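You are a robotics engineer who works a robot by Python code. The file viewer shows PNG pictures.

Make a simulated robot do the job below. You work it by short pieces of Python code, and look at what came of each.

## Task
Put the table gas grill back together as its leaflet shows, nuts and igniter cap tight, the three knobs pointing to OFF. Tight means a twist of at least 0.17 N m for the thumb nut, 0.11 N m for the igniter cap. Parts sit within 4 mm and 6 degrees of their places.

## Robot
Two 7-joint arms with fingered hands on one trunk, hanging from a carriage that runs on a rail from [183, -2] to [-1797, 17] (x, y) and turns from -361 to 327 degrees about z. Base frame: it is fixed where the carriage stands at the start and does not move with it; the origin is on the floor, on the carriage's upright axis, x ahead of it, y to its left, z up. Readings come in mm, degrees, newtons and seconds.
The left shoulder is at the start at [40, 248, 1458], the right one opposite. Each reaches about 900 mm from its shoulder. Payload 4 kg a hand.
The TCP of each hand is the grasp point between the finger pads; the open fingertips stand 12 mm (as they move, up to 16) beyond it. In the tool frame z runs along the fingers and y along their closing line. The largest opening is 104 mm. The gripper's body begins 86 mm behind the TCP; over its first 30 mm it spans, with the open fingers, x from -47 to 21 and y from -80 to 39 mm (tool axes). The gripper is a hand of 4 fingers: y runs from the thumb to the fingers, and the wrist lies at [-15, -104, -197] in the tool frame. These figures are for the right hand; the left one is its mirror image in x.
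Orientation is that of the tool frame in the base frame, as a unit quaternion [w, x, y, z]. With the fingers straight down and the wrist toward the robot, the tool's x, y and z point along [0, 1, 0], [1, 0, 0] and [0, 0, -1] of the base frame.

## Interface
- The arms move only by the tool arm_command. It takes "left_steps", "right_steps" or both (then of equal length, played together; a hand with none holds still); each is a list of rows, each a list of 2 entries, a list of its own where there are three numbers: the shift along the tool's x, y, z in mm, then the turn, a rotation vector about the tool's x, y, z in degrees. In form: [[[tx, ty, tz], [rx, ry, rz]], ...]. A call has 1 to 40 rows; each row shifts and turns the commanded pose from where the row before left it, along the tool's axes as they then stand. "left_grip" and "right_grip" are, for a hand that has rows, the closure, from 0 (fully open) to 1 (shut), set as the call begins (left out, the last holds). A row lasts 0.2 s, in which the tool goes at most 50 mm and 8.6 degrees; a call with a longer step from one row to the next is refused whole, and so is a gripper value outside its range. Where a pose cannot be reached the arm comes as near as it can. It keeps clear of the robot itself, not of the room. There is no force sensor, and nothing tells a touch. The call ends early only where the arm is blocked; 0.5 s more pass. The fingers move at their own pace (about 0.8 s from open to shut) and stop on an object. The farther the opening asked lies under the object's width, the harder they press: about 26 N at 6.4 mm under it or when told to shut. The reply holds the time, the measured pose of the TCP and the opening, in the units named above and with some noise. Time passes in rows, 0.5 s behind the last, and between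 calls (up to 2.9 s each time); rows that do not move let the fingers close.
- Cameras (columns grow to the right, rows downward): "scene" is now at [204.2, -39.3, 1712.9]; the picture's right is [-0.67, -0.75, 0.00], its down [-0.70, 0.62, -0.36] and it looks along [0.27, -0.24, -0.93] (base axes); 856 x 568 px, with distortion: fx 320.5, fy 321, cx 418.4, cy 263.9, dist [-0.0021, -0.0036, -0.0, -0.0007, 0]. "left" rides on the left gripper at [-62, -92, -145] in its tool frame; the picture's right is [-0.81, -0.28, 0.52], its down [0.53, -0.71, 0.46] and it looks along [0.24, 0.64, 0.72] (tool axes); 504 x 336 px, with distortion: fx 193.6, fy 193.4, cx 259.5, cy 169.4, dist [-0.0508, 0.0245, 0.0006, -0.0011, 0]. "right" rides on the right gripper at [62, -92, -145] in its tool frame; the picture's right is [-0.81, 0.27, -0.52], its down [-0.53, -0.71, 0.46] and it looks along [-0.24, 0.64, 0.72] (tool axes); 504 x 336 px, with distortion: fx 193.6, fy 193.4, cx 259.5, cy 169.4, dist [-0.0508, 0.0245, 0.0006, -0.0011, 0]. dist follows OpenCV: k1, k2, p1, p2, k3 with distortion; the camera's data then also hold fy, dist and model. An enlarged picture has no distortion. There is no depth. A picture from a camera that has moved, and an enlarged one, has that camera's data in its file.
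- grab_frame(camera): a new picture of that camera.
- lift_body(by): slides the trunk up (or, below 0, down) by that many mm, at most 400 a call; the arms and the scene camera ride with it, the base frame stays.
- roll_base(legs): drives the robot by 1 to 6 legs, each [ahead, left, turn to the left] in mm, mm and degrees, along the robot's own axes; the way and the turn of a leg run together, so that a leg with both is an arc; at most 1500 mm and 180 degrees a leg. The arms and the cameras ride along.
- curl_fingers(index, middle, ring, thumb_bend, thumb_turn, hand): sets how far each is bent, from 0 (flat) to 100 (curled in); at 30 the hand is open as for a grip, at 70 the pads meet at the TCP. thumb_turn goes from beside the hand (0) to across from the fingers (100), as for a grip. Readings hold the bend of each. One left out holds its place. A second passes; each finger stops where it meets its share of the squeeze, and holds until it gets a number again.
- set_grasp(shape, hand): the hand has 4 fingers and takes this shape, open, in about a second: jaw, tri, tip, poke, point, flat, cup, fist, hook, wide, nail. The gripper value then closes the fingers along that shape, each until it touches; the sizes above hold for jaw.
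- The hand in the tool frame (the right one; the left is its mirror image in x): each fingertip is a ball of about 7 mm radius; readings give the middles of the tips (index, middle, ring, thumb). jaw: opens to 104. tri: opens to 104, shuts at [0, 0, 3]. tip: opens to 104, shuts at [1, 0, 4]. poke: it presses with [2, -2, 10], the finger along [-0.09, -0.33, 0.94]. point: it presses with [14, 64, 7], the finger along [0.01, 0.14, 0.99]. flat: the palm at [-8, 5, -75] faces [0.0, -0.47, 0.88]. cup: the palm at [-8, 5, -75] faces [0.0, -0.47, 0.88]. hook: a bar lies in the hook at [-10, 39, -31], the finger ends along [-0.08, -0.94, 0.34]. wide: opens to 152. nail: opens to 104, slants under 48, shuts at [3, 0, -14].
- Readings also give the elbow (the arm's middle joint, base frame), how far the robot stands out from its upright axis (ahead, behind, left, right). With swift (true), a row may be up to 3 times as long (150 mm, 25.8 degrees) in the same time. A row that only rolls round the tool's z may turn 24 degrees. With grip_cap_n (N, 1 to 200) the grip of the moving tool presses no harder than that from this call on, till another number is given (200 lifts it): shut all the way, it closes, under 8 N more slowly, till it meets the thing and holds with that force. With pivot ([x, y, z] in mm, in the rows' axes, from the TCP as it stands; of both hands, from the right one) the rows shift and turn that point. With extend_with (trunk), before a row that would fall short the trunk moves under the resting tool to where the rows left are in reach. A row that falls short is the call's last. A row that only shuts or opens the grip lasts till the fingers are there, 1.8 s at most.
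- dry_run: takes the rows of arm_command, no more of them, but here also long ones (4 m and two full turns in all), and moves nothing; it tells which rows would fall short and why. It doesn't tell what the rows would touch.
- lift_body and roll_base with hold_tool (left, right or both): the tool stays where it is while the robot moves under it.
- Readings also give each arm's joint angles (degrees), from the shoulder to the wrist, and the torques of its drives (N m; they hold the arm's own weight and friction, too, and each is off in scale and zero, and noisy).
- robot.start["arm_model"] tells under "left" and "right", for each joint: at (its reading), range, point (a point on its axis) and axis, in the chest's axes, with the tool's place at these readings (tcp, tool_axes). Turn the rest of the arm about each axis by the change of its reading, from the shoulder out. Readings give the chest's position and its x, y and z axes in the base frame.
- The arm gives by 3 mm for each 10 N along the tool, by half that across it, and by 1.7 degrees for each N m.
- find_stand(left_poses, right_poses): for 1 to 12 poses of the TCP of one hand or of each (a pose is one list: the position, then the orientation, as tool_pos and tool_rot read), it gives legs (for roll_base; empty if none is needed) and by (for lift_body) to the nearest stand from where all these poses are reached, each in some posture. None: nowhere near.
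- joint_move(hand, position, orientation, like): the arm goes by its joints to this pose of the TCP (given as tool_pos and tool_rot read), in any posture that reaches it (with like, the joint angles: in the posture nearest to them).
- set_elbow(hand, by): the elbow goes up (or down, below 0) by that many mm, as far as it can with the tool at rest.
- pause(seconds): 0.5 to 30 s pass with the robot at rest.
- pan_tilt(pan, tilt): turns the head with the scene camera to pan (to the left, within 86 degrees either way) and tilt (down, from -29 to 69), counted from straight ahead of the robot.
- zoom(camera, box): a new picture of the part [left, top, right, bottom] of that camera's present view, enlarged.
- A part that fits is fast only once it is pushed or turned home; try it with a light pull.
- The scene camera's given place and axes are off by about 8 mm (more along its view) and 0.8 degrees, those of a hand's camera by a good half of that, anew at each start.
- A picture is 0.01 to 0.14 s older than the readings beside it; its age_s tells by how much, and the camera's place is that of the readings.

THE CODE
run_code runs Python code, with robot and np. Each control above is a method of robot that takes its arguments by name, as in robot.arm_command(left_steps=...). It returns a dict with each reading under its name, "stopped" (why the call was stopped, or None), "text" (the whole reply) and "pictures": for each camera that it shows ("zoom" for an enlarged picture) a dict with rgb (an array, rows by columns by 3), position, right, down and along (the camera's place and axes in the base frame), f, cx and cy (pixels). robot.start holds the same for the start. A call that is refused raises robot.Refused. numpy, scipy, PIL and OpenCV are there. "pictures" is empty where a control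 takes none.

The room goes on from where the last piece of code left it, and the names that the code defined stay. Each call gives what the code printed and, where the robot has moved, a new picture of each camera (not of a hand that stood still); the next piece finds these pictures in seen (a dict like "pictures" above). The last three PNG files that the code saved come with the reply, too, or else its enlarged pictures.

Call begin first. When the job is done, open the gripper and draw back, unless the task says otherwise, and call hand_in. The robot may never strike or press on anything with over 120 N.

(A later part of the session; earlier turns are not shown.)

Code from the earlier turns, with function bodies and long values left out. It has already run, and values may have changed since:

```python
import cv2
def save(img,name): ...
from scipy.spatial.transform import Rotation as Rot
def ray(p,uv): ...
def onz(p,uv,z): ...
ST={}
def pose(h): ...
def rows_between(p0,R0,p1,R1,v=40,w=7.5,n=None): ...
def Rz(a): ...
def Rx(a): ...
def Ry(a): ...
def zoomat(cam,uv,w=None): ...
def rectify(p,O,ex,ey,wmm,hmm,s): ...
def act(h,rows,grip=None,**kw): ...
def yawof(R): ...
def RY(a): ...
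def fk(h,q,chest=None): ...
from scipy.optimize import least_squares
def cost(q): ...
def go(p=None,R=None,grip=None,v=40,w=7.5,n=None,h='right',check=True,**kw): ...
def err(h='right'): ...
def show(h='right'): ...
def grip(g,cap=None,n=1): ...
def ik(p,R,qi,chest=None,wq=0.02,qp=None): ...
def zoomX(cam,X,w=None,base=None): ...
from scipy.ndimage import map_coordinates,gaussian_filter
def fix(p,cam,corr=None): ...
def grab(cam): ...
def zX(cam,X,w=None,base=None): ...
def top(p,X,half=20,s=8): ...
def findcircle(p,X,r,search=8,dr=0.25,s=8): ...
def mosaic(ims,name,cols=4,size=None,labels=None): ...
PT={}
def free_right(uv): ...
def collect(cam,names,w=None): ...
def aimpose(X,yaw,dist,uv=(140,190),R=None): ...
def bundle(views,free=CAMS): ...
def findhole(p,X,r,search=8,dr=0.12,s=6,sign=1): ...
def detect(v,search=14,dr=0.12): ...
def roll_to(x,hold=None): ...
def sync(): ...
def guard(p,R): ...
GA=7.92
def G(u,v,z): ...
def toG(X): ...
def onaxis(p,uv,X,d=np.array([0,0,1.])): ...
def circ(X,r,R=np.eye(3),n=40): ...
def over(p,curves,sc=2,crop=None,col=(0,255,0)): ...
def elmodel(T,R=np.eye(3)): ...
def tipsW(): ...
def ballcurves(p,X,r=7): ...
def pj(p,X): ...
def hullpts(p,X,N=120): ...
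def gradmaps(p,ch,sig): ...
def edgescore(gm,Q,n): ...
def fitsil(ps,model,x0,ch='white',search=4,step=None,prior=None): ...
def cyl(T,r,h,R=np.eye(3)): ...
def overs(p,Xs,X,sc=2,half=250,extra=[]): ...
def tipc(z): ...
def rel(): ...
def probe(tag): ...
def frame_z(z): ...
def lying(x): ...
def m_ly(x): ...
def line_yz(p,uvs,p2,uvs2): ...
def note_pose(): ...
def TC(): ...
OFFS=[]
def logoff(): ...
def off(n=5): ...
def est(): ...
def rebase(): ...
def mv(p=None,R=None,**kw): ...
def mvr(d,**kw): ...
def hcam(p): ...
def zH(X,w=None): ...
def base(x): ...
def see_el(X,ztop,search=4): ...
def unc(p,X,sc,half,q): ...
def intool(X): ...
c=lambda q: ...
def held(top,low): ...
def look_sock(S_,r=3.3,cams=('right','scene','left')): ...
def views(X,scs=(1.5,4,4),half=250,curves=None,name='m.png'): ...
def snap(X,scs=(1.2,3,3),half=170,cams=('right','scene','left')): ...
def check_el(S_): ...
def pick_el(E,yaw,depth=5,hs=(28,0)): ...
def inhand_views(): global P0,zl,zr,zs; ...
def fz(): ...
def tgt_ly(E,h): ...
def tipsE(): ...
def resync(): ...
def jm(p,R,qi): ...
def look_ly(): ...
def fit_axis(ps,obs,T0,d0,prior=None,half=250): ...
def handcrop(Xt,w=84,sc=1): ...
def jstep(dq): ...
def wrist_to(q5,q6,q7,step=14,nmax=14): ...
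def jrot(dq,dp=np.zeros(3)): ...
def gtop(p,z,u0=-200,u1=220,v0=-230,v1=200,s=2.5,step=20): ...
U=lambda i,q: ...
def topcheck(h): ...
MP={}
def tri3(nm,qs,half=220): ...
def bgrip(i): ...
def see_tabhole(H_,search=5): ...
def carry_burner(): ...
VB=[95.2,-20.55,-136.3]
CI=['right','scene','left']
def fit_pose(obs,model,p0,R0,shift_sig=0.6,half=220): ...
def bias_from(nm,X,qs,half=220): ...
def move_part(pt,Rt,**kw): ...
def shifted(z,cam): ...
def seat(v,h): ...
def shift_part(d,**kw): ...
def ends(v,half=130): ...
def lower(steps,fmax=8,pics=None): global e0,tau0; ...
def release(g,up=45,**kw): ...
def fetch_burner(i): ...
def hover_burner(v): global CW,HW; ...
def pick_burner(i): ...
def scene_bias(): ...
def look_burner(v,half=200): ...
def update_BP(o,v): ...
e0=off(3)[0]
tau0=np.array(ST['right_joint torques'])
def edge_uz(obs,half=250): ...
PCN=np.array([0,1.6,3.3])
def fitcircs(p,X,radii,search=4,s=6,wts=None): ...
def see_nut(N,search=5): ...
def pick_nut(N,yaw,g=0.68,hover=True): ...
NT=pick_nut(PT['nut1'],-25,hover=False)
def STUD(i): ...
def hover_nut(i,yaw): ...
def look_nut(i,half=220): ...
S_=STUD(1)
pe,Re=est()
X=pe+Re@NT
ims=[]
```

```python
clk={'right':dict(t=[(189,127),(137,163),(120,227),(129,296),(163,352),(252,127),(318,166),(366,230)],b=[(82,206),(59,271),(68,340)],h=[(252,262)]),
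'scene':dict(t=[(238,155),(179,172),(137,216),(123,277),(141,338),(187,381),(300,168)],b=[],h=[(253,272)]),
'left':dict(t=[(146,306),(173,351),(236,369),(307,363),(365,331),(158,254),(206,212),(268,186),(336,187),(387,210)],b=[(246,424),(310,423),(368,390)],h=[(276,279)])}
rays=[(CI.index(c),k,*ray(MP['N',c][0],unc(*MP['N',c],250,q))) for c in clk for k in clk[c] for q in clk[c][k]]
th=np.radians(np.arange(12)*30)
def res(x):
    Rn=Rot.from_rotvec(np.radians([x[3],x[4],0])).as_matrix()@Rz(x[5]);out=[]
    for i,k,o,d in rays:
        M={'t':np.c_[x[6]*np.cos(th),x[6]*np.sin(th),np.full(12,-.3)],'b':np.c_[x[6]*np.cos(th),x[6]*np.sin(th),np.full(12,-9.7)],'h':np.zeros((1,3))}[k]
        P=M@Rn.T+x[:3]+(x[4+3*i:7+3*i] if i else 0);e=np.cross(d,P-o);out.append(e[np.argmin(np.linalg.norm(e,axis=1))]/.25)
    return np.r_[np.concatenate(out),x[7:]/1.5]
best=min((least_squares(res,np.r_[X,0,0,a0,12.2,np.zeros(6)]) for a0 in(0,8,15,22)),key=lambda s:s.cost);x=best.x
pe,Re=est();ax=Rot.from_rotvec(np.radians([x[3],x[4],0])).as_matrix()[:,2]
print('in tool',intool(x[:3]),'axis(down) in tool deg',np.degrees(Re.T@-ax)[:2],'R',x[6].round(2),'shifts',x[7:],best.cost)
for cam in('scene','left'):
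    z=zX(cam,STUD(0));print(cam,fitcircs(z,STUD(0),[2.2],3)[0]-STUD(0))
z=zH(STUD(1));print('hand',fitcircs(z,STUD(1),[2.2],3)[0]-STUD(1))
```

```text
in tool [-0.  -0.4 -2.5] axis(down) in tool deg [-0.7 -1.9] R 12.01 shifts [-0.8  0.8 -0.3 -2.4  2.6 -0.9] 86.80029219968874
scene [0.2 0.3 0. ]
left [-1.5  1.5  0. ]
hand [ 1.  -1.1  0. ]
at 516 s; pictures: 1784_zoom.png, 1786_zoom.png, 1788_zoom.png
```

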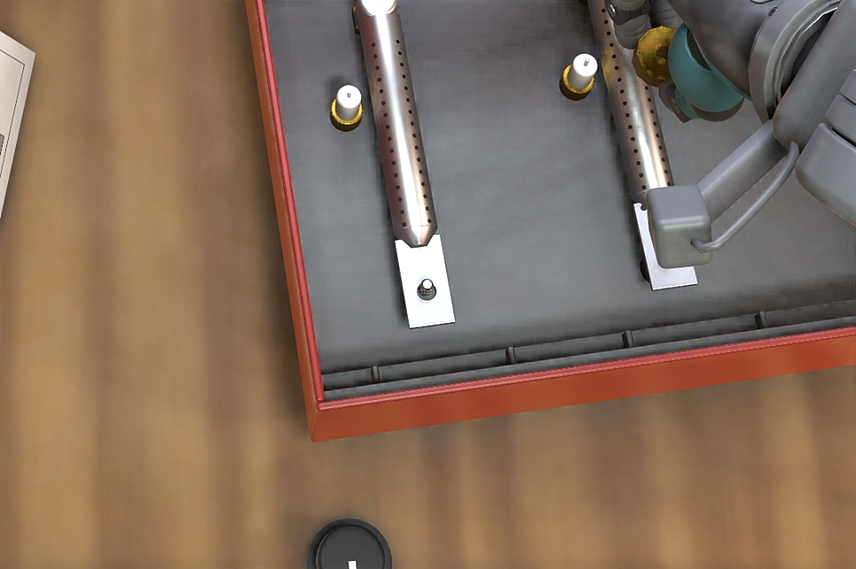

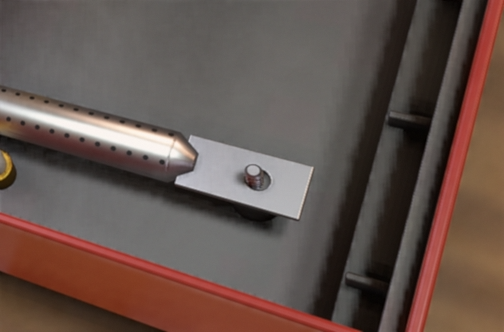

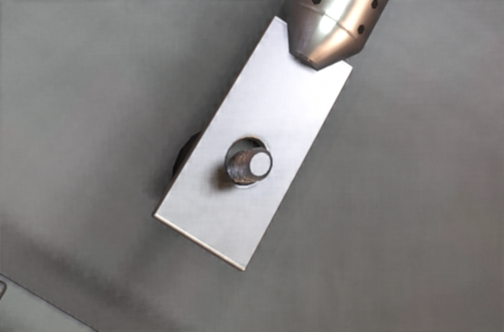

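```python
NT=np.array([0,-0.4,-2.5]);nd,RcN=held(NT,NT+[-0.012,-0.033,1])
def RN(yaw): return RY(yaw)@RcN
def over_stud(i,yaw):
    global SM,e0,tau0
    S_=STUD(i);R=RN(yaw)
    for h in(100,70,50,38): mv(S_+[0,0,h]-R@NT,R,v=20)
    z=zH(S_);P,s=fitcircs(z,S_,[2.2],3);P2,s2=fitcircs(z,S_-[0,0,11.8],[4.3],3);print('stud off',P-S_,round(s,1),'tab hole',P2-S_,round(s2,1))
    im=over(z,[circ(P,2.2),circ(P2,4.3)],2,(P,200));SM=P;e0=off()[0];return im
def nut_at(h,yaw,**kw):
    R=RN(yaw);guard(SM,R);go(SM+[0,0,h]-R@NT-e0,R,**kw);return logoff()-e0
mv(STUD(1)+[30,10,105],RY(70));mv(STUD(1)+[0,0,105],RY(GA+120))
YW=GA+120;ims=[over_stud(1,YW)]
nut_at(20,YW,v=8);tau0=np.array(ST['right_joint torques'])
for h in(16,14,12,10,8,6):
    e=nut_at(h,YW,v=3);f=fz();print(h,e,'F',f,ST['right_opening']);ims.append(cv2.resize(handcrop([0,0,2])[:,84:420],(400,400)))
    if f[2]>4.5: break
mosaic(ims,'m.png',4)
```

```text
stud off [ 0.5 -3.2  0. ] 3.6 tab hole [  1.1   1.1 -11.8] 3.8
16 [-0.   0.1 -0.8] F [ 0.5 -0.8 -0. ] 12.1
14 [ 0.5 -0.7  0.4] F [-0.4 -0.8  3.3] 12.2
12 [ 0.6 -0.8  1.9] F [-1.5 -0.5  6.3] 12.2
at 527 s; pictures: scene, right, m.png
```

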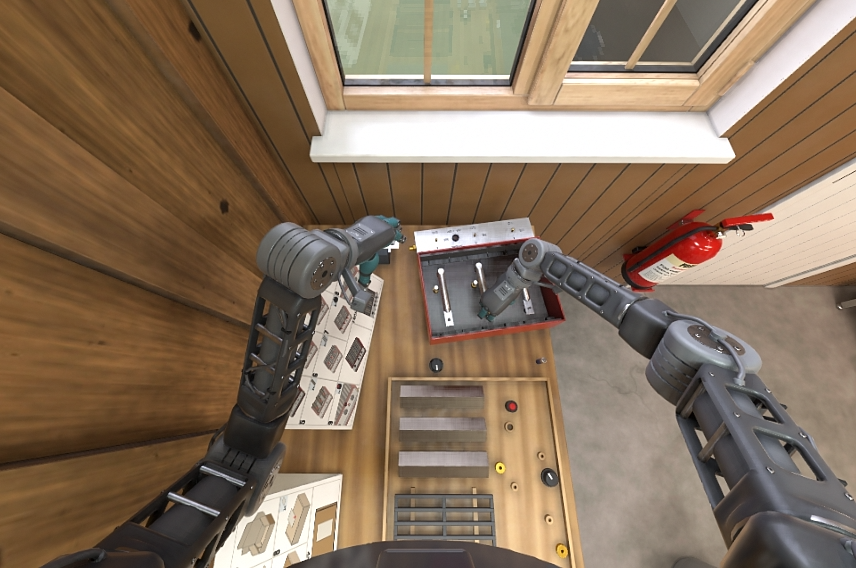

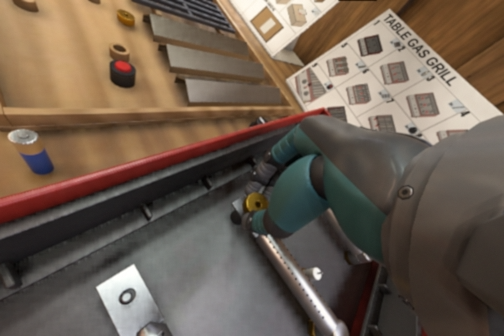

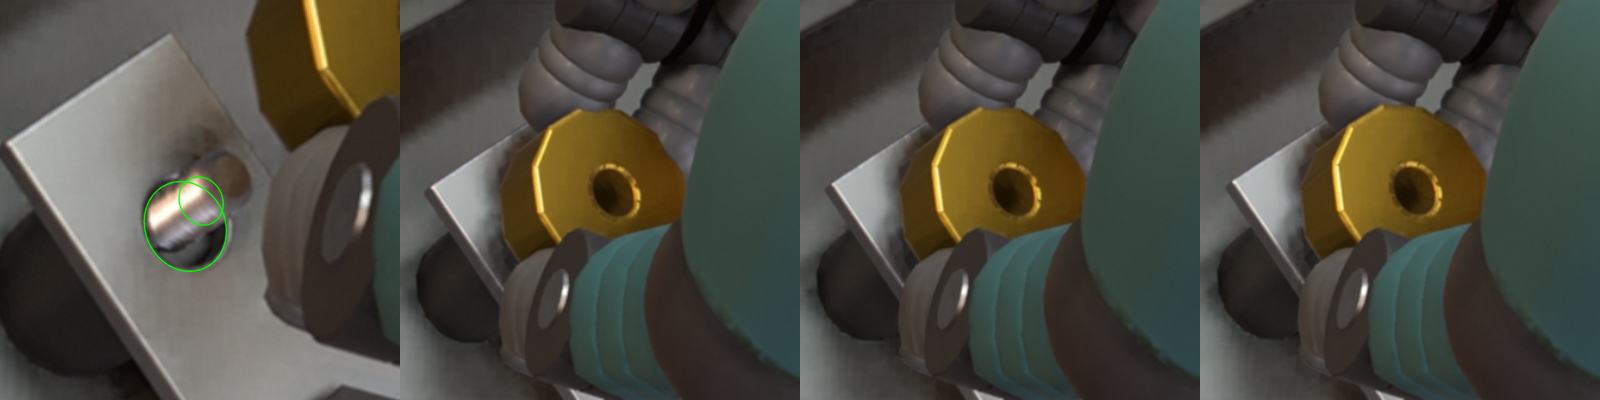

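```python
print(SM-STUD(1),e0,len(OFFS),[np.round(o[0],1) for o in OFFS[-8:]])
```

```text
[ 0.5 -3.2  0. ] [-0.7  0.   0.3] 17 [array([-0.3,  0.7,  1.3]), array([ 0.5, -0.5,  0.8]), array([-1.7, -0.5, -0.7]), array([-1.6, -0. , -0.2]), array([-0.8,  1.9,  0.6]), array([-0.7,  0.1, -0.4]), array([-0.2, -0.7,  0.7]), array([-0. , -0.7,  2.2])]
at 527 s; pictures: none, as the robot has not moved
```

```python
del OFFS[-2:]
for h in (18,28,38): print(h,nut_at(h,YW,v=8))
look_nut(1)
print(ST['right_opening'],ST['right_fingertips'])
```

```text
18 [-0.1  0.2 -0.7]
28 [-0.  -0.9 -0.1]
38 [ 0.5 -1.1  0. ]
12.2 [[8.5, 11.5, 4.3], [-8.9, 13.4, 3.1], [-25.1, -4.5, -64.7], [-0.3, -18.2, 2.8]]
at 529 s; pictures: scene, right, m.png
```

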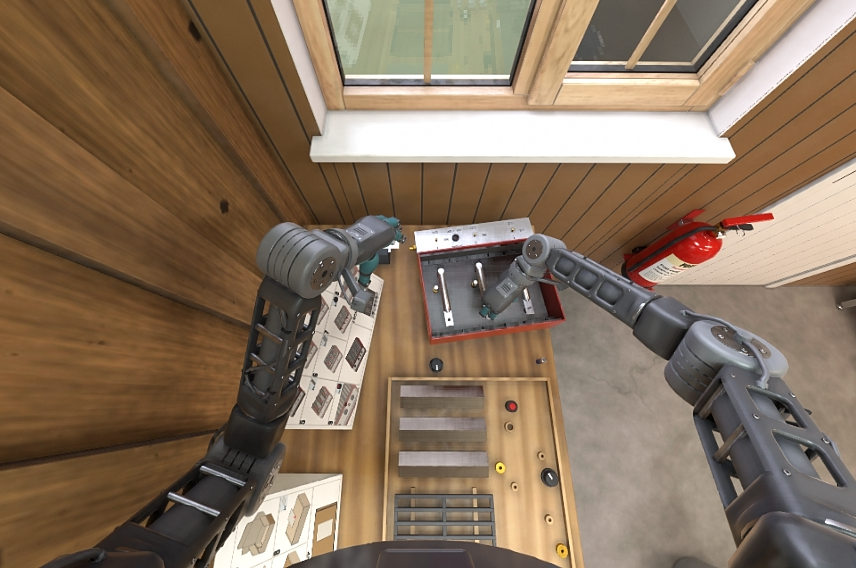

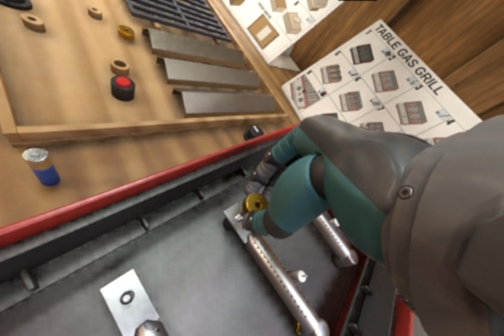

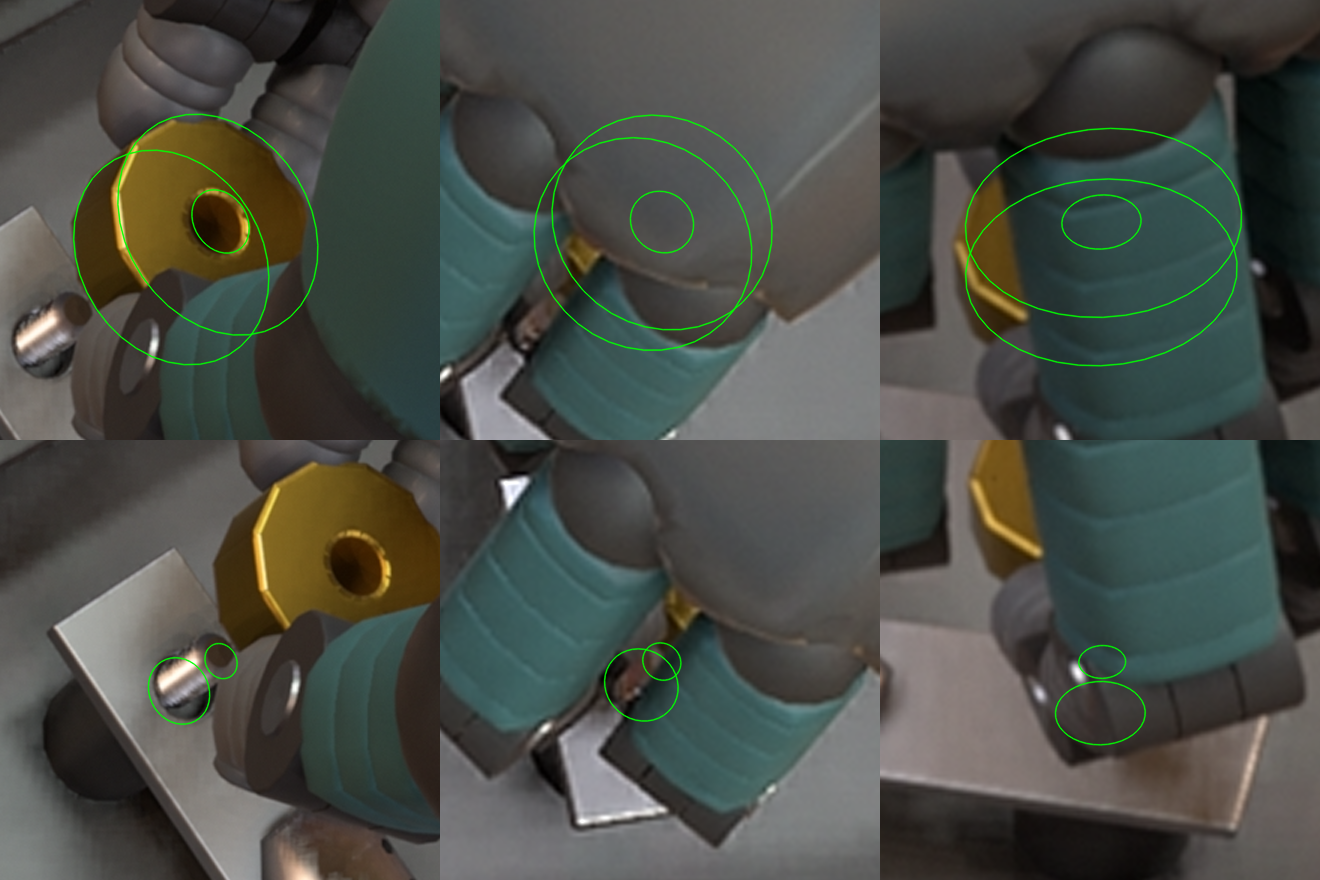

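```python
S_=STUD(1);pe,Re=est();X=pe+Re@NT
z=zH((S_+X)/2)
Ps=onz(MP['S','right'][0],unc(*MP['S','right'],220,(218,215)),930.4);print('stud click',Ps-S_)
Pn,s=fitcircs(z,X,[3.75],3);print('nut fit',Pn-X,s,'X-S',X-S_)
P2,s2=fitcircs(z,S_-[0,0,11.8],[4.3],2);print('tab',P2-S_,s2)
P3,s3=fitcircs(z,Ps,[2.4],0.8);print('stud',P3-S_,s3)
im=over(z,[circ(Pn,3.5),circ(Pn,12.3),circ(Ps,2.3),circ(P2,4.3)],3,((S_+X)/2,450))
save(im,'m.png')
```

```text
stud click [-0.7  0.   0. ]
nut fit [ 0.3 -0.3  0. ] 3.396070655576533 X-S [ 0.6 -3.2 37.7]
tab [  0.5   1.2 -11.8] 3.527681383359485
stud [-1.3 -0.2  0. ] 3.0122639612022812
at 529 s; pictures: m.png
```

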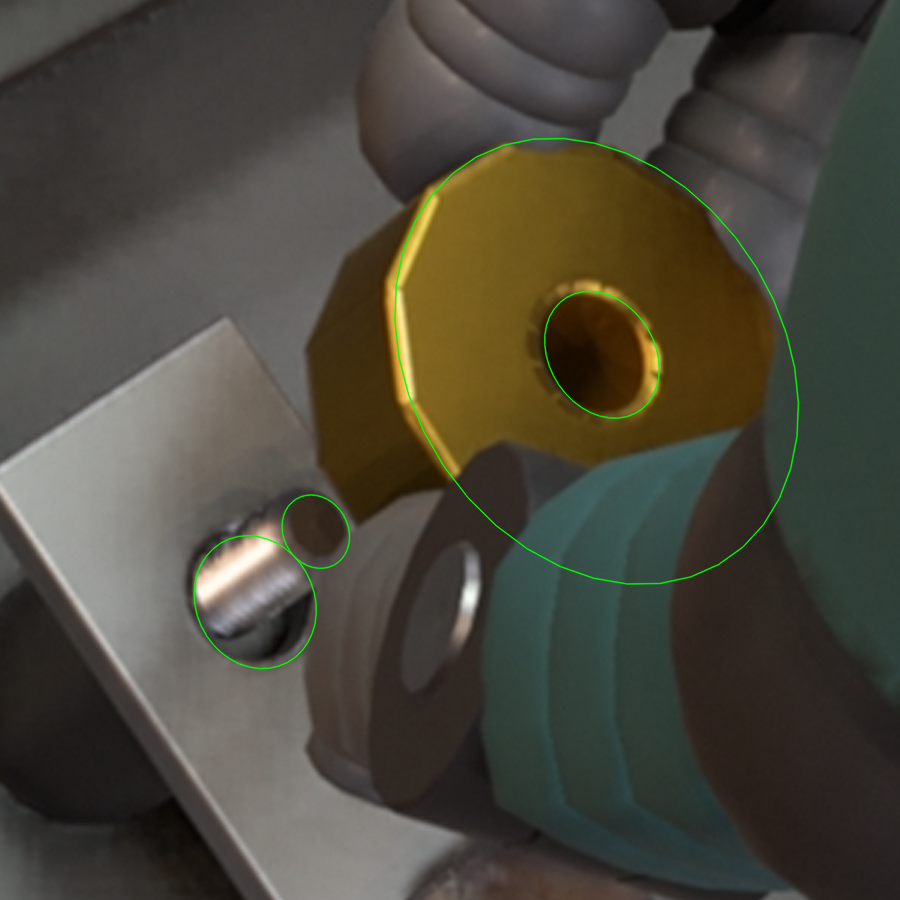

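```python
SM=STUD(1)+[-0.7,0.3,0];e0=off()[0];print(e0)
for h in (30,22,17): print(h,nut_at(h,YW,v=6))
tau0=np.array(ST['right_joint torques'])
ims=[handcrop(NT)]
for h in (14,12,10,8):
    e=nut_at(h,YW,v=2);print(h,e,fz());ims.append(handcrop(NT))
    if e[2]>2.5: break
mosaic(ims,'m.png',3)
```

```text
[-0.6  0.1  0.1]
30 [-0.5 -0.4 -0.3]
22 [-1.6 -1.3  0.3]
17 [-0.8 -1.2  0.4]
14 [ 0.1 -0.4  1. ] [ 0.6  0.3 -1.1]
12 [0.5 0.4 0.8] [-0.1 -0.6 -0. ]
10 [0.2 0.1 0.7] [ 0.3 -0.3 -0.3]
8 [-0.4 -1.4  0.6] [-1.  -1.6 -0.8]
at 533 s; pictures: scene, right, m.png
```

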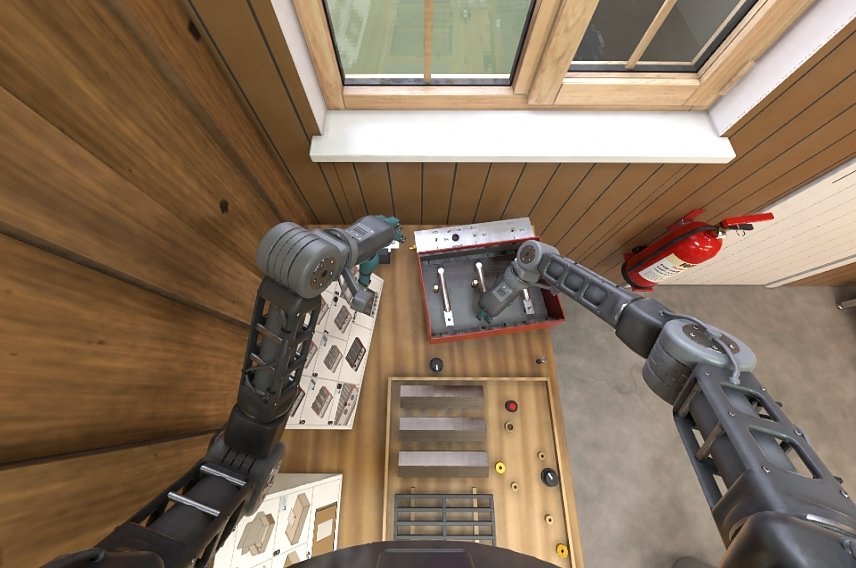

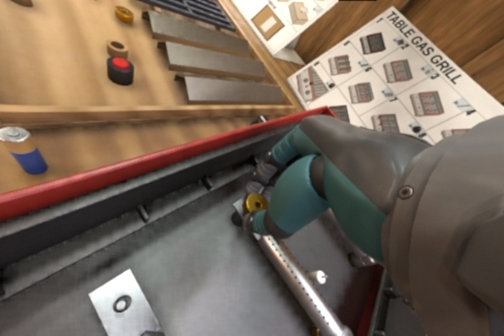

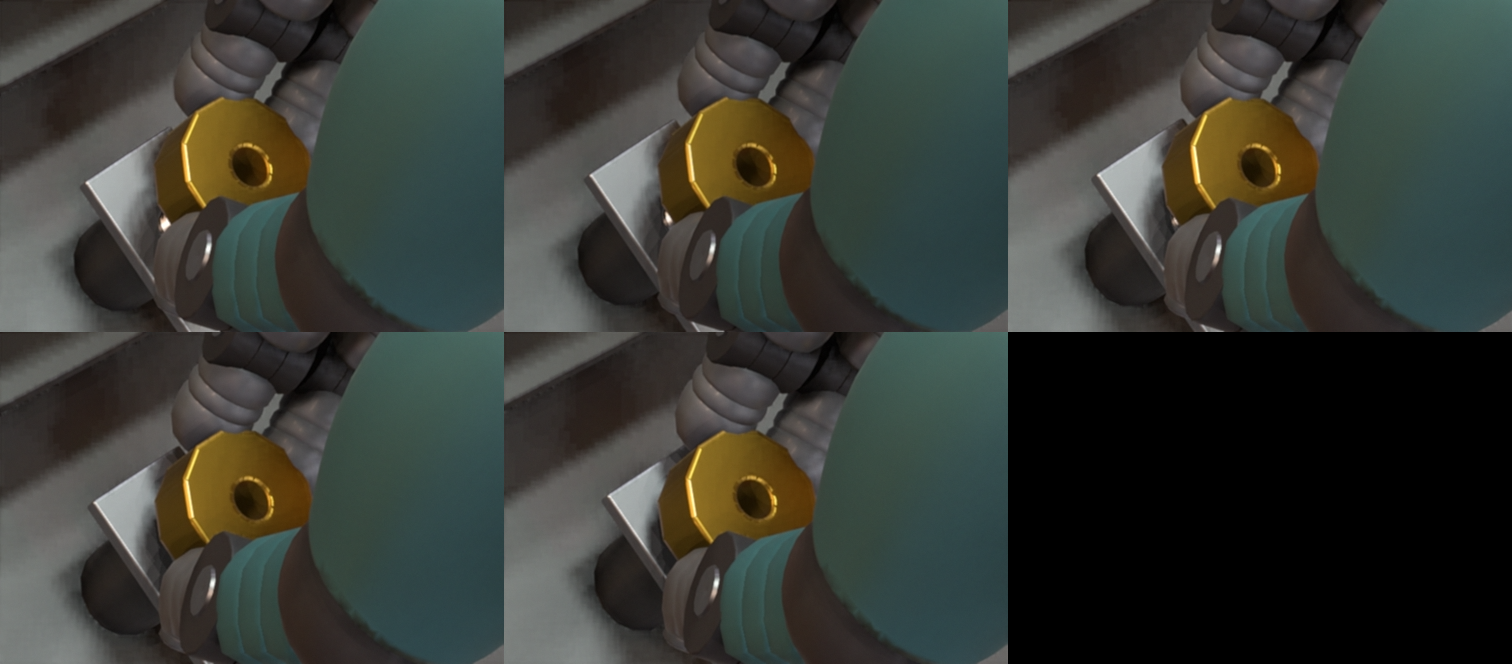

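```python
ims=[]
for h in (6.5,5,3.5,2,0.5):
    e=nut_at(h,YW,v=2);f=fz();print(h,e,f,ST['right_opening']);ims.append(handcrop(NT))
    if e[2]>2.5 or f[2]>4: break
mosaic(ims,'m.png',3)
```

```text
6.5 [-0.2 -1.4  1.7] [-3.  -1.3  3.4] 12.1
5 [-0.2 -0.1  2. ] [-2.7 -1.6  6.4] 11.9
at 534 s; pictures: scene, m.png
```

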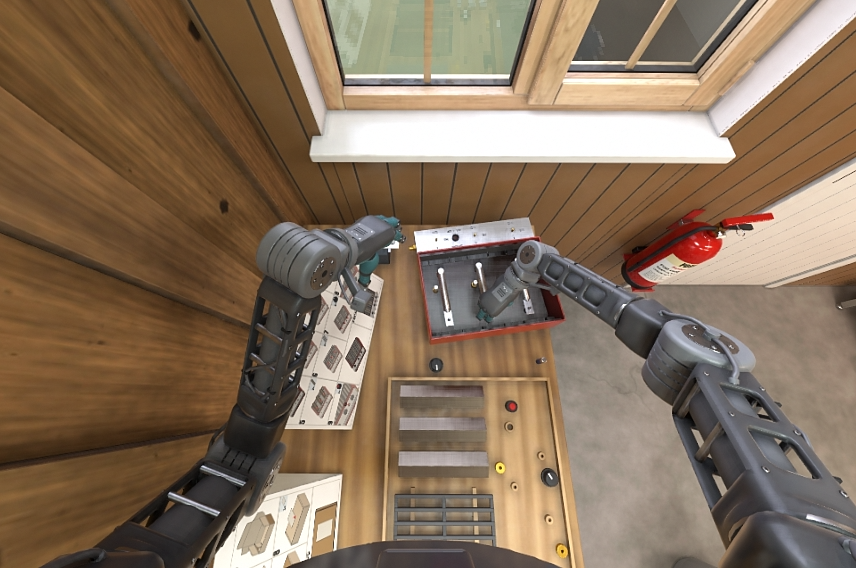

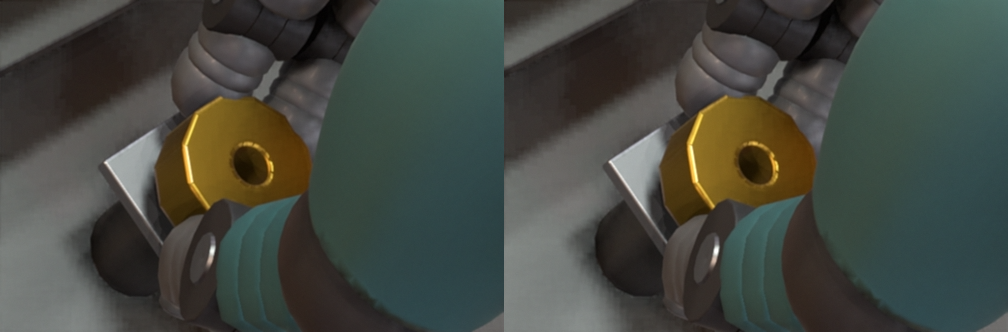

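```python
def wrench():
    q=np.array(ST['right_joint angles']);p,R,pts=fk('right',q);J=[]
    for i in range(7):
        p2,R2,_=fk('right',q+np.eye(7)[i]*.1);J.append(np.r_[(p2-p)/1000,Rot.from_matrix(R2@R.T).as_rotvec()]/np.radians(.1))
    J=np.array(J);d=np.array(ST['right_joint torques'])-tau0;w=np.array([1,1,1.5,1.5,4,4,4])
    return -np.linalg.lstsq(J*w[:,None],d*w,rcond=None)[0]
ims=[]
for k,yw in enumerate((104,88,72,56)):
    e=nut_at(5.5-0.15*k,GA+yw,w=5);print(yw,e,ST['right_opening'],ST['right_joint torques'],ST['right_fingertips']);ims.append(handcrop(NT))
mosaic(ims,'m.png',2)
```

```text
104 [ 0.3 -0.1  1.2] 12.6 [13.35, 3.11, 6.5, 2.59, 0.6, 0.43, 0.06] [[9.4, 11.9, 3.4], [-8.6, 12.7, 3.5], [-25.1, -4.5, -64.7], [-1.4, -16.5, 2.8]]
88 [0.1 0.1 1.1] 12.7 [12.45, 4.6, 5.48, 2.13, 0.25, 0.49, 0.11] [[9.4, 11.9, 3.4], [-8.6, 12.7, 3.5], [-25.1, -4.5, -64.7], [-1.4, -16.5, 2.8]]
72 [1.3 0.2 2.3] 12.6 [10.91, 6.7, 6.7, 1.84, -0.07, 0.42, 0.06] [[8.0, 13.4, 3.6], [-9.4, 12.4, 3.6], [-25.1, -4.5, -64.7], [0.2, -17.7, 2.3]]
56 [ 1.3 -0.1  2.1] 12.6 [10.13, 6.97, 4.94, 1.21, -0.26, 0.39, 0.04] [[8.0, 13.4, 3.6], [-9.4, 12.4, 3.6], [-25.1, -4.5, -64.7], [0.2, -17.7, 2.3]]
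at 539 s; pictures: scene, right, m.png
```

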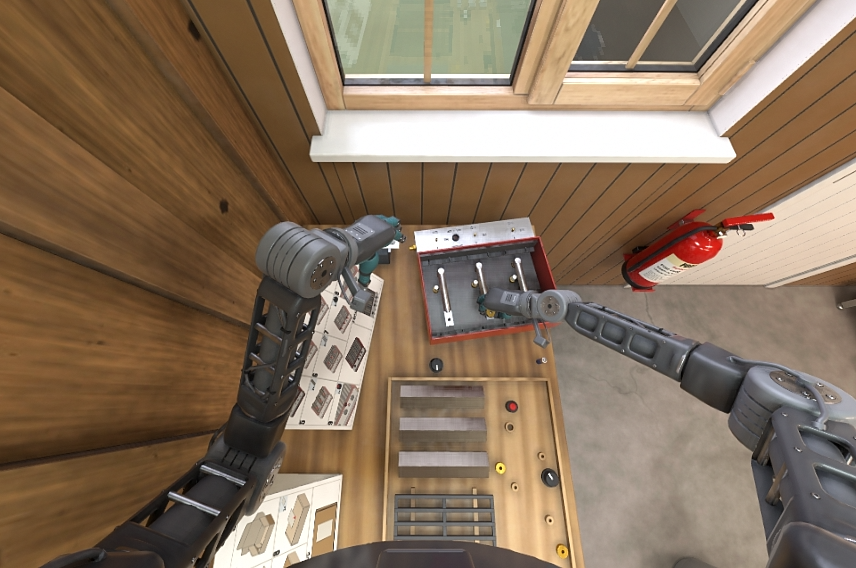

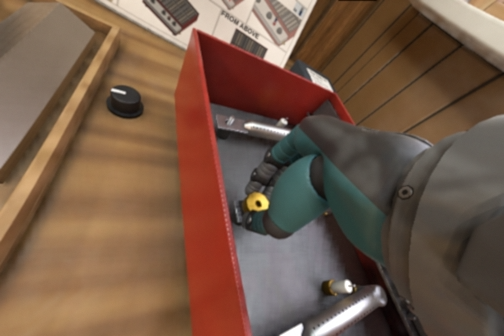

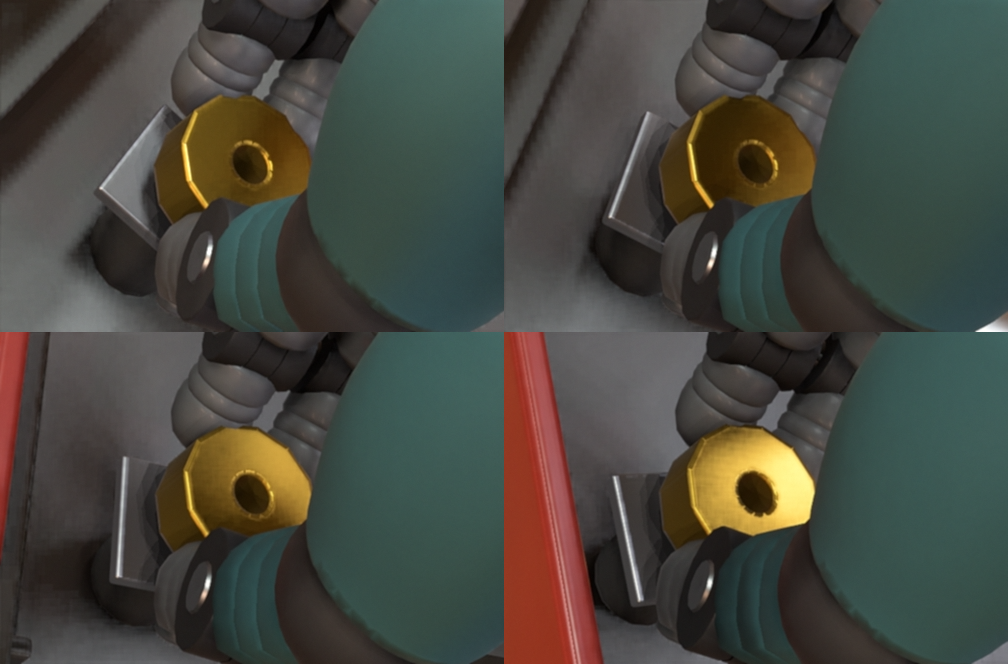

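```python
grip(0.68,n=3);print(ST['right_opening'],ST['right_fingertips'])
print(nut_at(6.5,GA+56))
X=SM+[0,0,7]
cv=[circ(X,3.5),circ(X,12.2),circ(X-[0,0,10],12.2)]
zs=views(X,scs=(1.5,4,3.5),half=220,curves=cv)
```

```text
35.3 [[9.2, 23.9, 3.5], [-9.2, 23.3, 3.9], [-25.5, -6.4, -56.3], [0.3, -24.6, 3.3]]
[-0.1 -1.2  0.3]
at 541 s; pictures: scene, right, m.png
```

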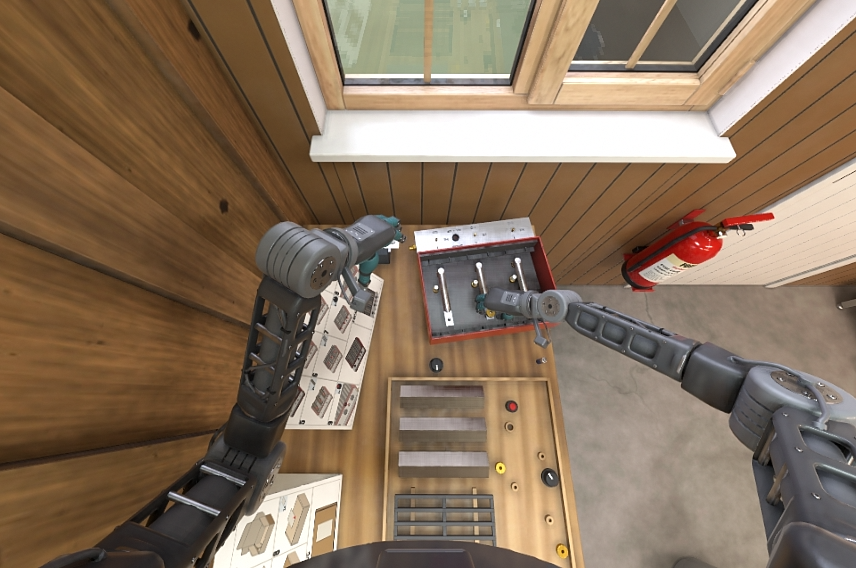

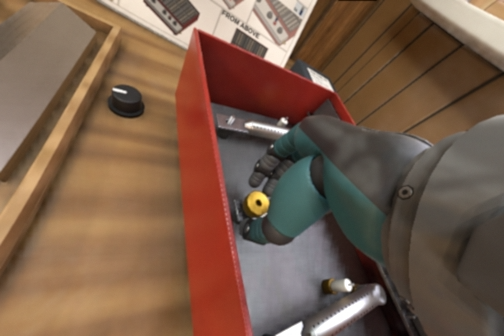

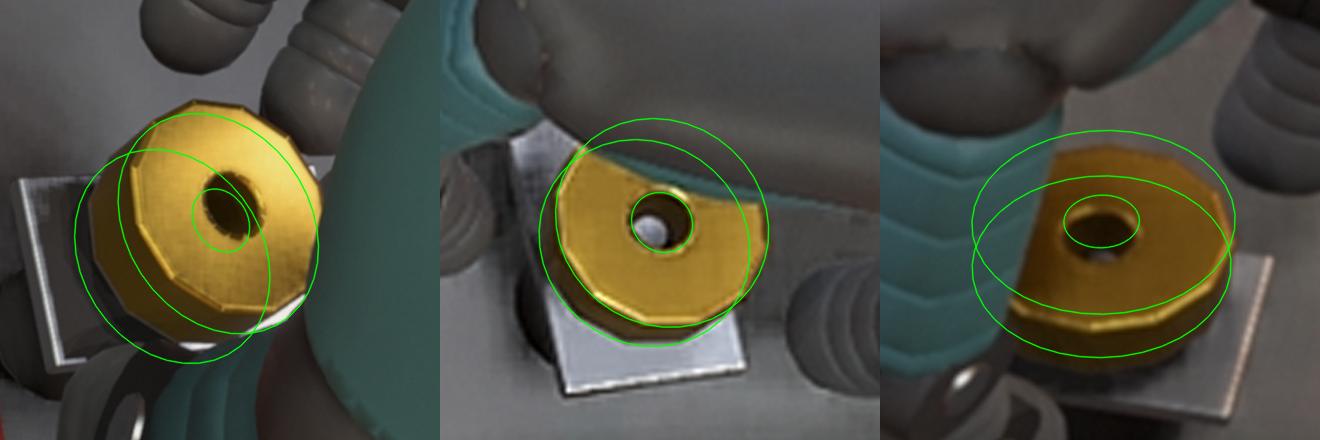

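```python
from scipy.ndimage import binary_dilation, binary_erosion
def nut_angle(z,X,s=8,ret=False):
    im=top(z,X,20,s).astype(float)
    gold=(im[...,0]-im[...,2]>25)&(im[...,1]-im[...,2]>12)&(im[...,0]>im[...,1])&(im[...,2]<0.62*im[...,0]+ (im[...,0]>235)*90)
    g=np.stack([gaussian_filter(im[...,k],1.6) for k in range(3)],-1);gy=np.gradient(g,axis=0);gx=np.gradient(g,axis=1)
    Jc=((gx+1j*gy)**2).sum(-1);mag=np.abs(Jc)**.5;th=np.angle(Jc)/2
    yy,xx=np.mgrid[:im.shape[0],:im.shape[1]];dx=(xx-20*s)/s;dy=(yy-20*s)/s;r=np.hypot(dx,dy)
    rad=np.abs(np.cos(th-np.arctan2(dy,dx)))>np.cos(np.radians(25))
    m=(r>10)&(r<13)&rad&binary_dilation(gold,iterations=2)
    c=(np.minimum(mag,12)*np.exp(12j*th))[m].sum();q=abs(c)/np.minimum(mag,12)[m].sum()
    a=(-np.degrees(np.angle(c))/12)%30   # CCW seen from above
    return (a,q,im.astype(np.uint8),m) if ret else (a,q)
def gon(X,a,R=12):
    t=np.radians(a+15+30*np.arange(13));return np.array(X)+R*np.c_[np.cos(t),np.sin(t),0*t]
def nutlook(h,search=3.5):
    X=SM+[0,0,h];z=zH(X);P,s=fitcircs(z,X,[3.75,11.6],search);a,q=nut_angle(z,P)
    im=over(z,[circ(P,3.5),gon(P,a)],1.1,(P,150));cv2.putText(im,'%.1f q%.2f'%(a,q),(3,14),0,.5,(0,255,255),1)
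    return P,a,q,im
ims=[]
for yw in (56,78,100,122):
    nut_at(6.5,GA+yw,w=6);OFFS[:]=[(e0,OFFS[-1][1])]*3
    P,a,q,im=nutlook(6.5);print(yw,P-SM,round(a,1),round(q,2));ims.append(im)
mosaic(ims,'m.png',4)
```

```text
56 [0.6 1.6 6.5] 1.3 0.46
78 [0.9 1.8 6.5] 1.3 0.59
100 [-0.1  0.9  6.5] 0.6 0.55
122 [-1.5  0.5  6.5] 0.6 0.53
at 544 s; pictures: scene, right, m.png
```

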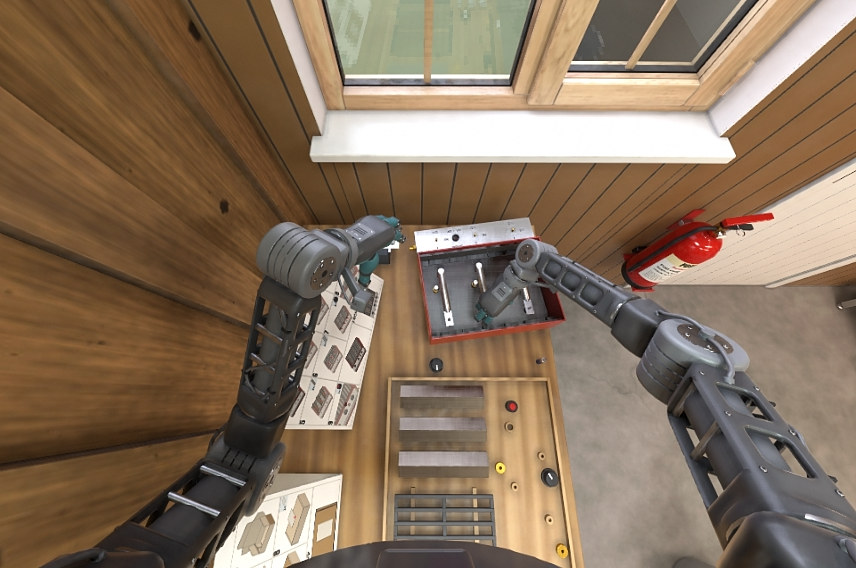

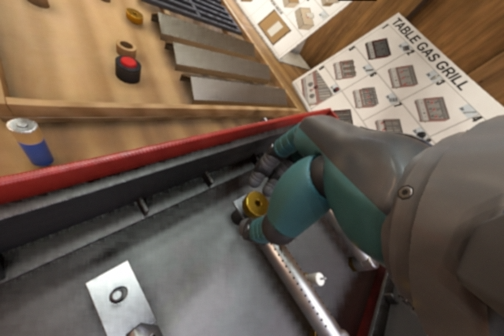

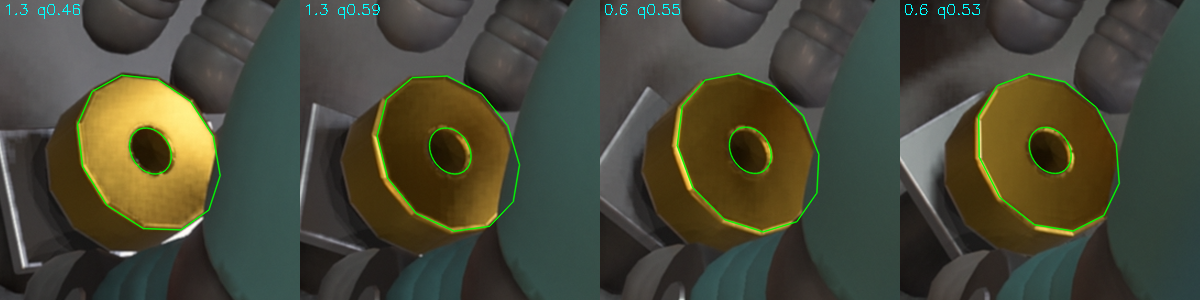

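```python
TURN={1:64}
def keep(): OFFS[:]=[(e0,OFFS[-1][1])]*3
def stroke(i,h,cap=14,y0=122,y1=56,press=0.8,n=6,ims=None,back=True):
    nut_at(h,GA+y0);keep();P0,a0,q,im=nutlook(h);out=[]
    if ims is not None: ims.append(im)
    grip(1.0,cap=cap,n=3);keep();_,a,q,im=nutlook(h);tot=-((a-a0+15)%30-15);out.append(round(tot,1));a0=a;ez=[]
    st=(y0-y1)/n
    for k in range(1,n+1):
        e=nut_at(h-press,GA+y0-st*k,w=6);keep();_,a,q,im=nutlook(h);d=-((a-a0+st/2+15)%30-15-st/2);a0=a;tot+=d;out.append(round(d,1));ez.append(round(e[2],1))
    if ims is not None: ims.append(im)
    op=ST['right_opening'];grip(0.68,n=3);nut_at(h,GA+y1);keep();P1,a,q,im=nutlook(h);d=-((a-a0+15)%30-15);tot+=d;out.append(round(d,1))
    if ims is not None: ims.append(im)
    TURN[i]=TURN.get(i,0)+tot
    print('h',h,'off',(P0-SM)[:2],(P1-SM)[:2],'turn',out,'sum %.0f total %.0f'%(tot,TURN[i]),'ez',np.mean(ez).round(1),'op',op)
    if back: nut_at(h,GA+y0,w=7);keep()
    return tot
ims=[]
for k in range(3):
    t=stroke(1,6.5,ims=ims)
    if t<50: break
mosaic(ims,'m.png',3)
```

```text
h 6.5 off [-1.6  0.2] [1.2 0.6] turn [np.float64(0.0), np.float64(6.7), np.float64(13.3), np.float64(9.9), np.float64(11.5), np.float64(10.1), np.float64(10.3), np.float64(-0.1)] sum 62 total 126 ez 0.9 op 17.2
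h 6.5 off [0.  0.2] [0.9 1.2] turn [np.float64(0.2), np.float64(11.1), np.float64(10.5), np.float64(11.1), np.float64(10.1), np.float64(10.4), np.float64(12.2), np.float64(-0.1)] sum 65 total 191 ez 1.8 op 16.2
h 6.5 off [ 0.2 -1. ] [0.4 1.1] turn [np.float64(-0.1), np.float64(7.9), np.float64(11.1), np.float64(10.0), np.float64(11.9), np.float64(10.4), np.float64(11.5), np.float64(-0.2)] sum 63 total 254 ez 1.2 op 13.0
at 580 s; pictures: scene, m.png
```

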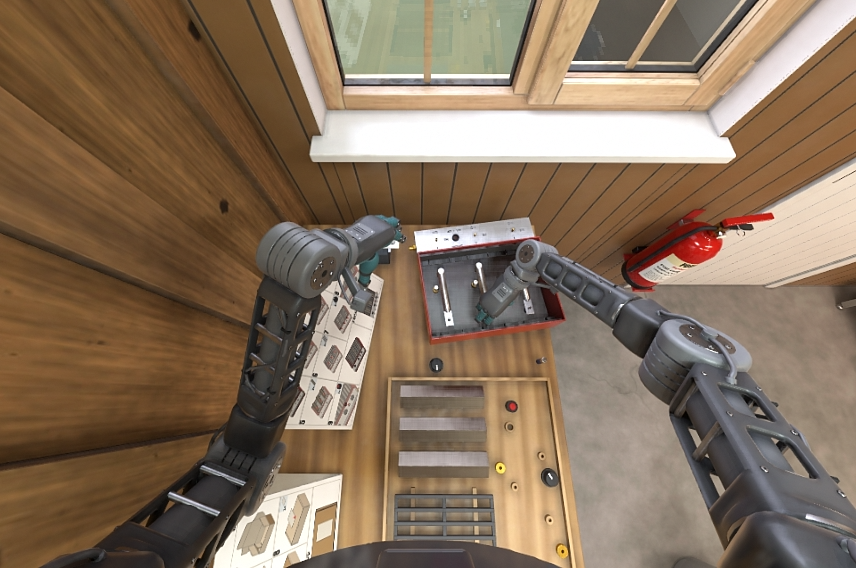

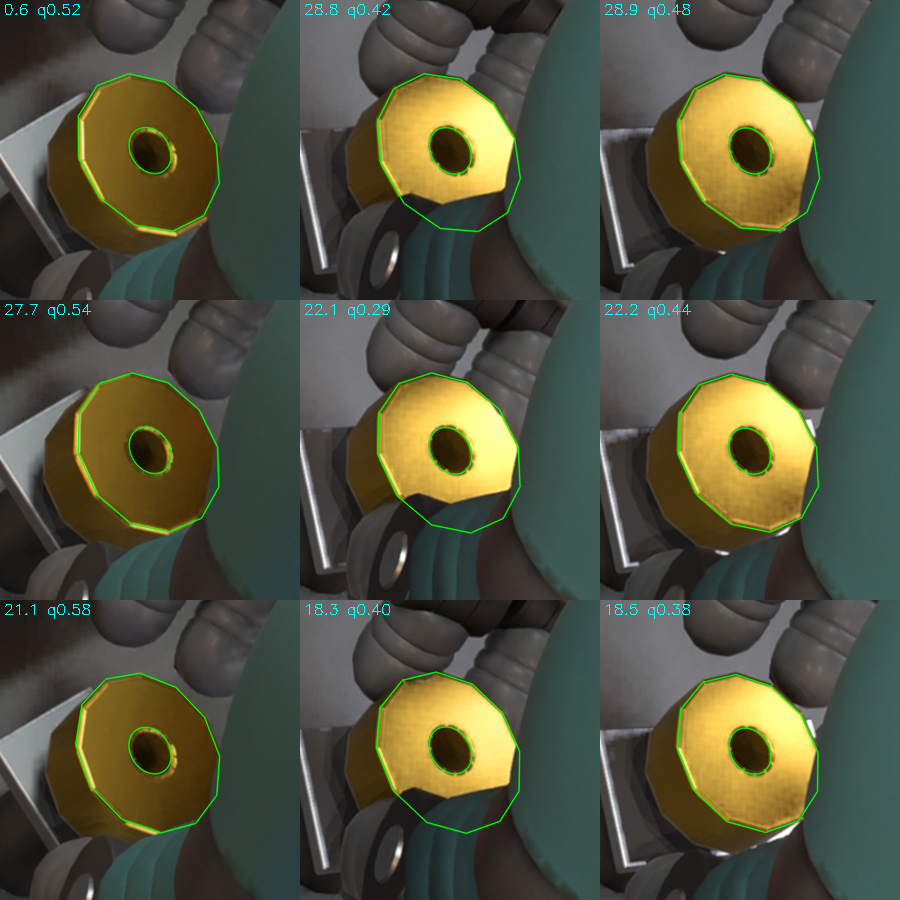

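```python
def side(h):
    X=SM+[0,0,h];z=zX('left',X);P,s=fitcircs(z,X,[3.75,11.6],6)
    return P-X,over(z,[circ(P,3.5),circ(P,12)],3,(X,150))
ims=[]
for k in range(4):
    t=stroke(1,6.0,ims=None,back=False);d,im=side(6);print('   left off',d);ims.append(im);nut_at(6,GA+122,w=7);keep()
    if t<50: break
mosaic(ims,'m.png',4)
```

```text
h 6.0 off [0.2 0.4] [1.5 0.8] turn [np.float64(-0.0), np.float64(5.0), np.float64(10.6), np.float64(10.9), np.float64(10.6), np.float64(10.2), np.float64(10.5), np.float64(-0.0)] sum 58 total 311 ez 0.1 op 16.2
   left off [-0.9  2.1  0. ]
h 6.0 off [ 0.9 -0.7] [1.9 0.1] turn [np.float64(-0.0), np.float64(9.9), np.float64(10.0), np.float64(9.6), np.float64(11.8), np.float64(12.6), np.float64(9.9), np.float64(0.7)] sum 64 total 376 ez 0.9 op 15.9
   left off [-0.8  2.2  0. ]
h 6.0 off [ 1.  -0.1] [3.8 0.8] turn [np.float64(0.4), np.float64(6.5), np.float64(11.3), np.float64(14.1), np.float64(10.6), np.float64(10.3), np.float64(9.2), np.float64(0.1)] sum 62 total 438 ez 1.0 op 13.1
   left off [-0.9  2.2  0. ]
h 6.0 off [2.3 0.3] [ 3.6 -0.1] turn [np.float64(-0.2), np.float64(8.9), np.float64(10.1), np.float64(8.4), np.float64(6.3), np.float64(7.3), np.float64(14.4), np.float64(2.2)] sum 57 total 496 ez 0.8 op 12.8
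   left off [-1.1  2.2  0. ]
at 627 s; pictures: scene, m.png
```

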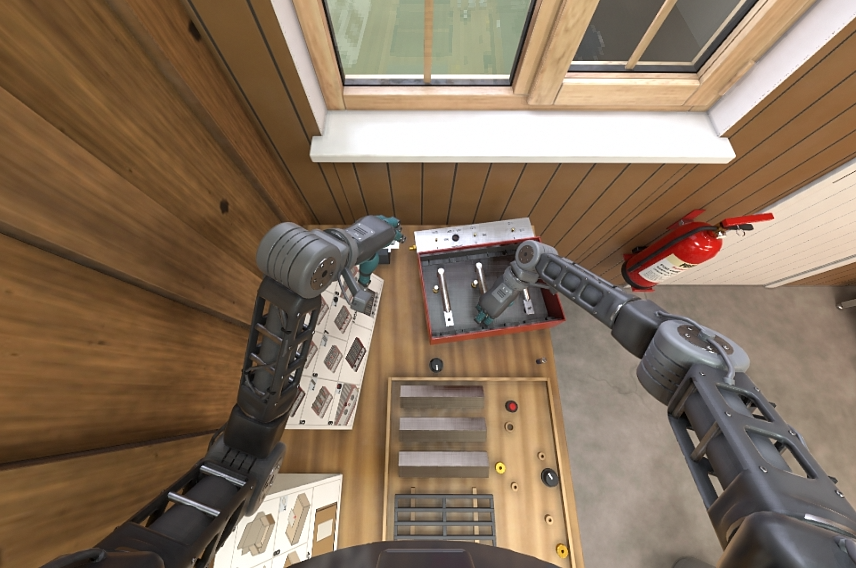

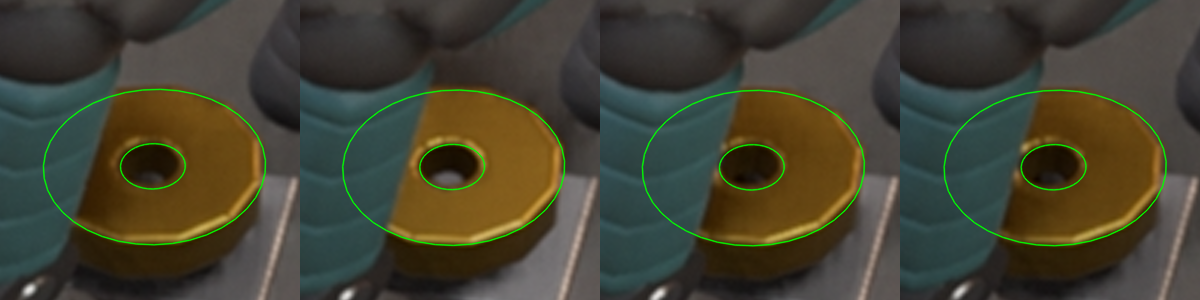

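```python
X=SM+[0,0,6]
P,s=fitcircs(zs[2],X,[3.75,11.6],6);print('at 64 deg',P-X,s, zs[2]['position'])
P,s=fitcircs(zs[1],X,[3.75,11.6],6);print('scene at 64 deg',P-X,s)
show();print([np.round(logoff(),1) for k in range(1)],e0)
nut_at(6,GA+60,w=7);keep()
z=zX('left',X);P,s=fitcircs(z,X,[3.75,11.6],6);print('now',P-X,s,z['position'])
z1=zX('scene',X);P,s=fitcircs(z1,X,[3.75,11.6],6);print('scene now',P-X,s)
show()
mosaic([over(zs[2],[],5,(X-[0,0,5],330)),over(z,[],5,(X-[0,0,5],330))],'m.png',2)
```

```text
at 64 deg [-0.8  1.7  0. ] 2.452507213683285 [ 109.5   72.4 1404.3]
scene at 64 deg [0.1 0.  0. ] 3.7564126133415066
t 627.0 pos [ 193.6 -193.3  934.9] yaw 130.1 err [-4.6 -0.3  1. ] [0.39, 0.47, 0.21] open 33.0 q [44.3, 26.9, -82.6, 48.6, 106.8, -70.6, -123.1] elb [21.3, -363.5, 1346.7]
[array([-3.8, -0.3,  0.8])] [-0.6  0.1  0.1]
now [-1.1  2.2  0. ] 2.2537571175928304 [ 109.5   72.4 1404.2]
scene now [-0.2  0.3  0. ] 2.65579586537309
t 629.5 pos [ 193.5 -192.8  935.1] yaw 68.1 err [-5.2  0.1  1.2] [0.46, 0.17, 0.18] open 33.0 q [34.7, 45.8, -82.2, 77.5, 103.5, -23.5, -67.0] elb [-46.6, -458.1, 1359.9]
at 630 s; pictures: scene, right, m.png
```

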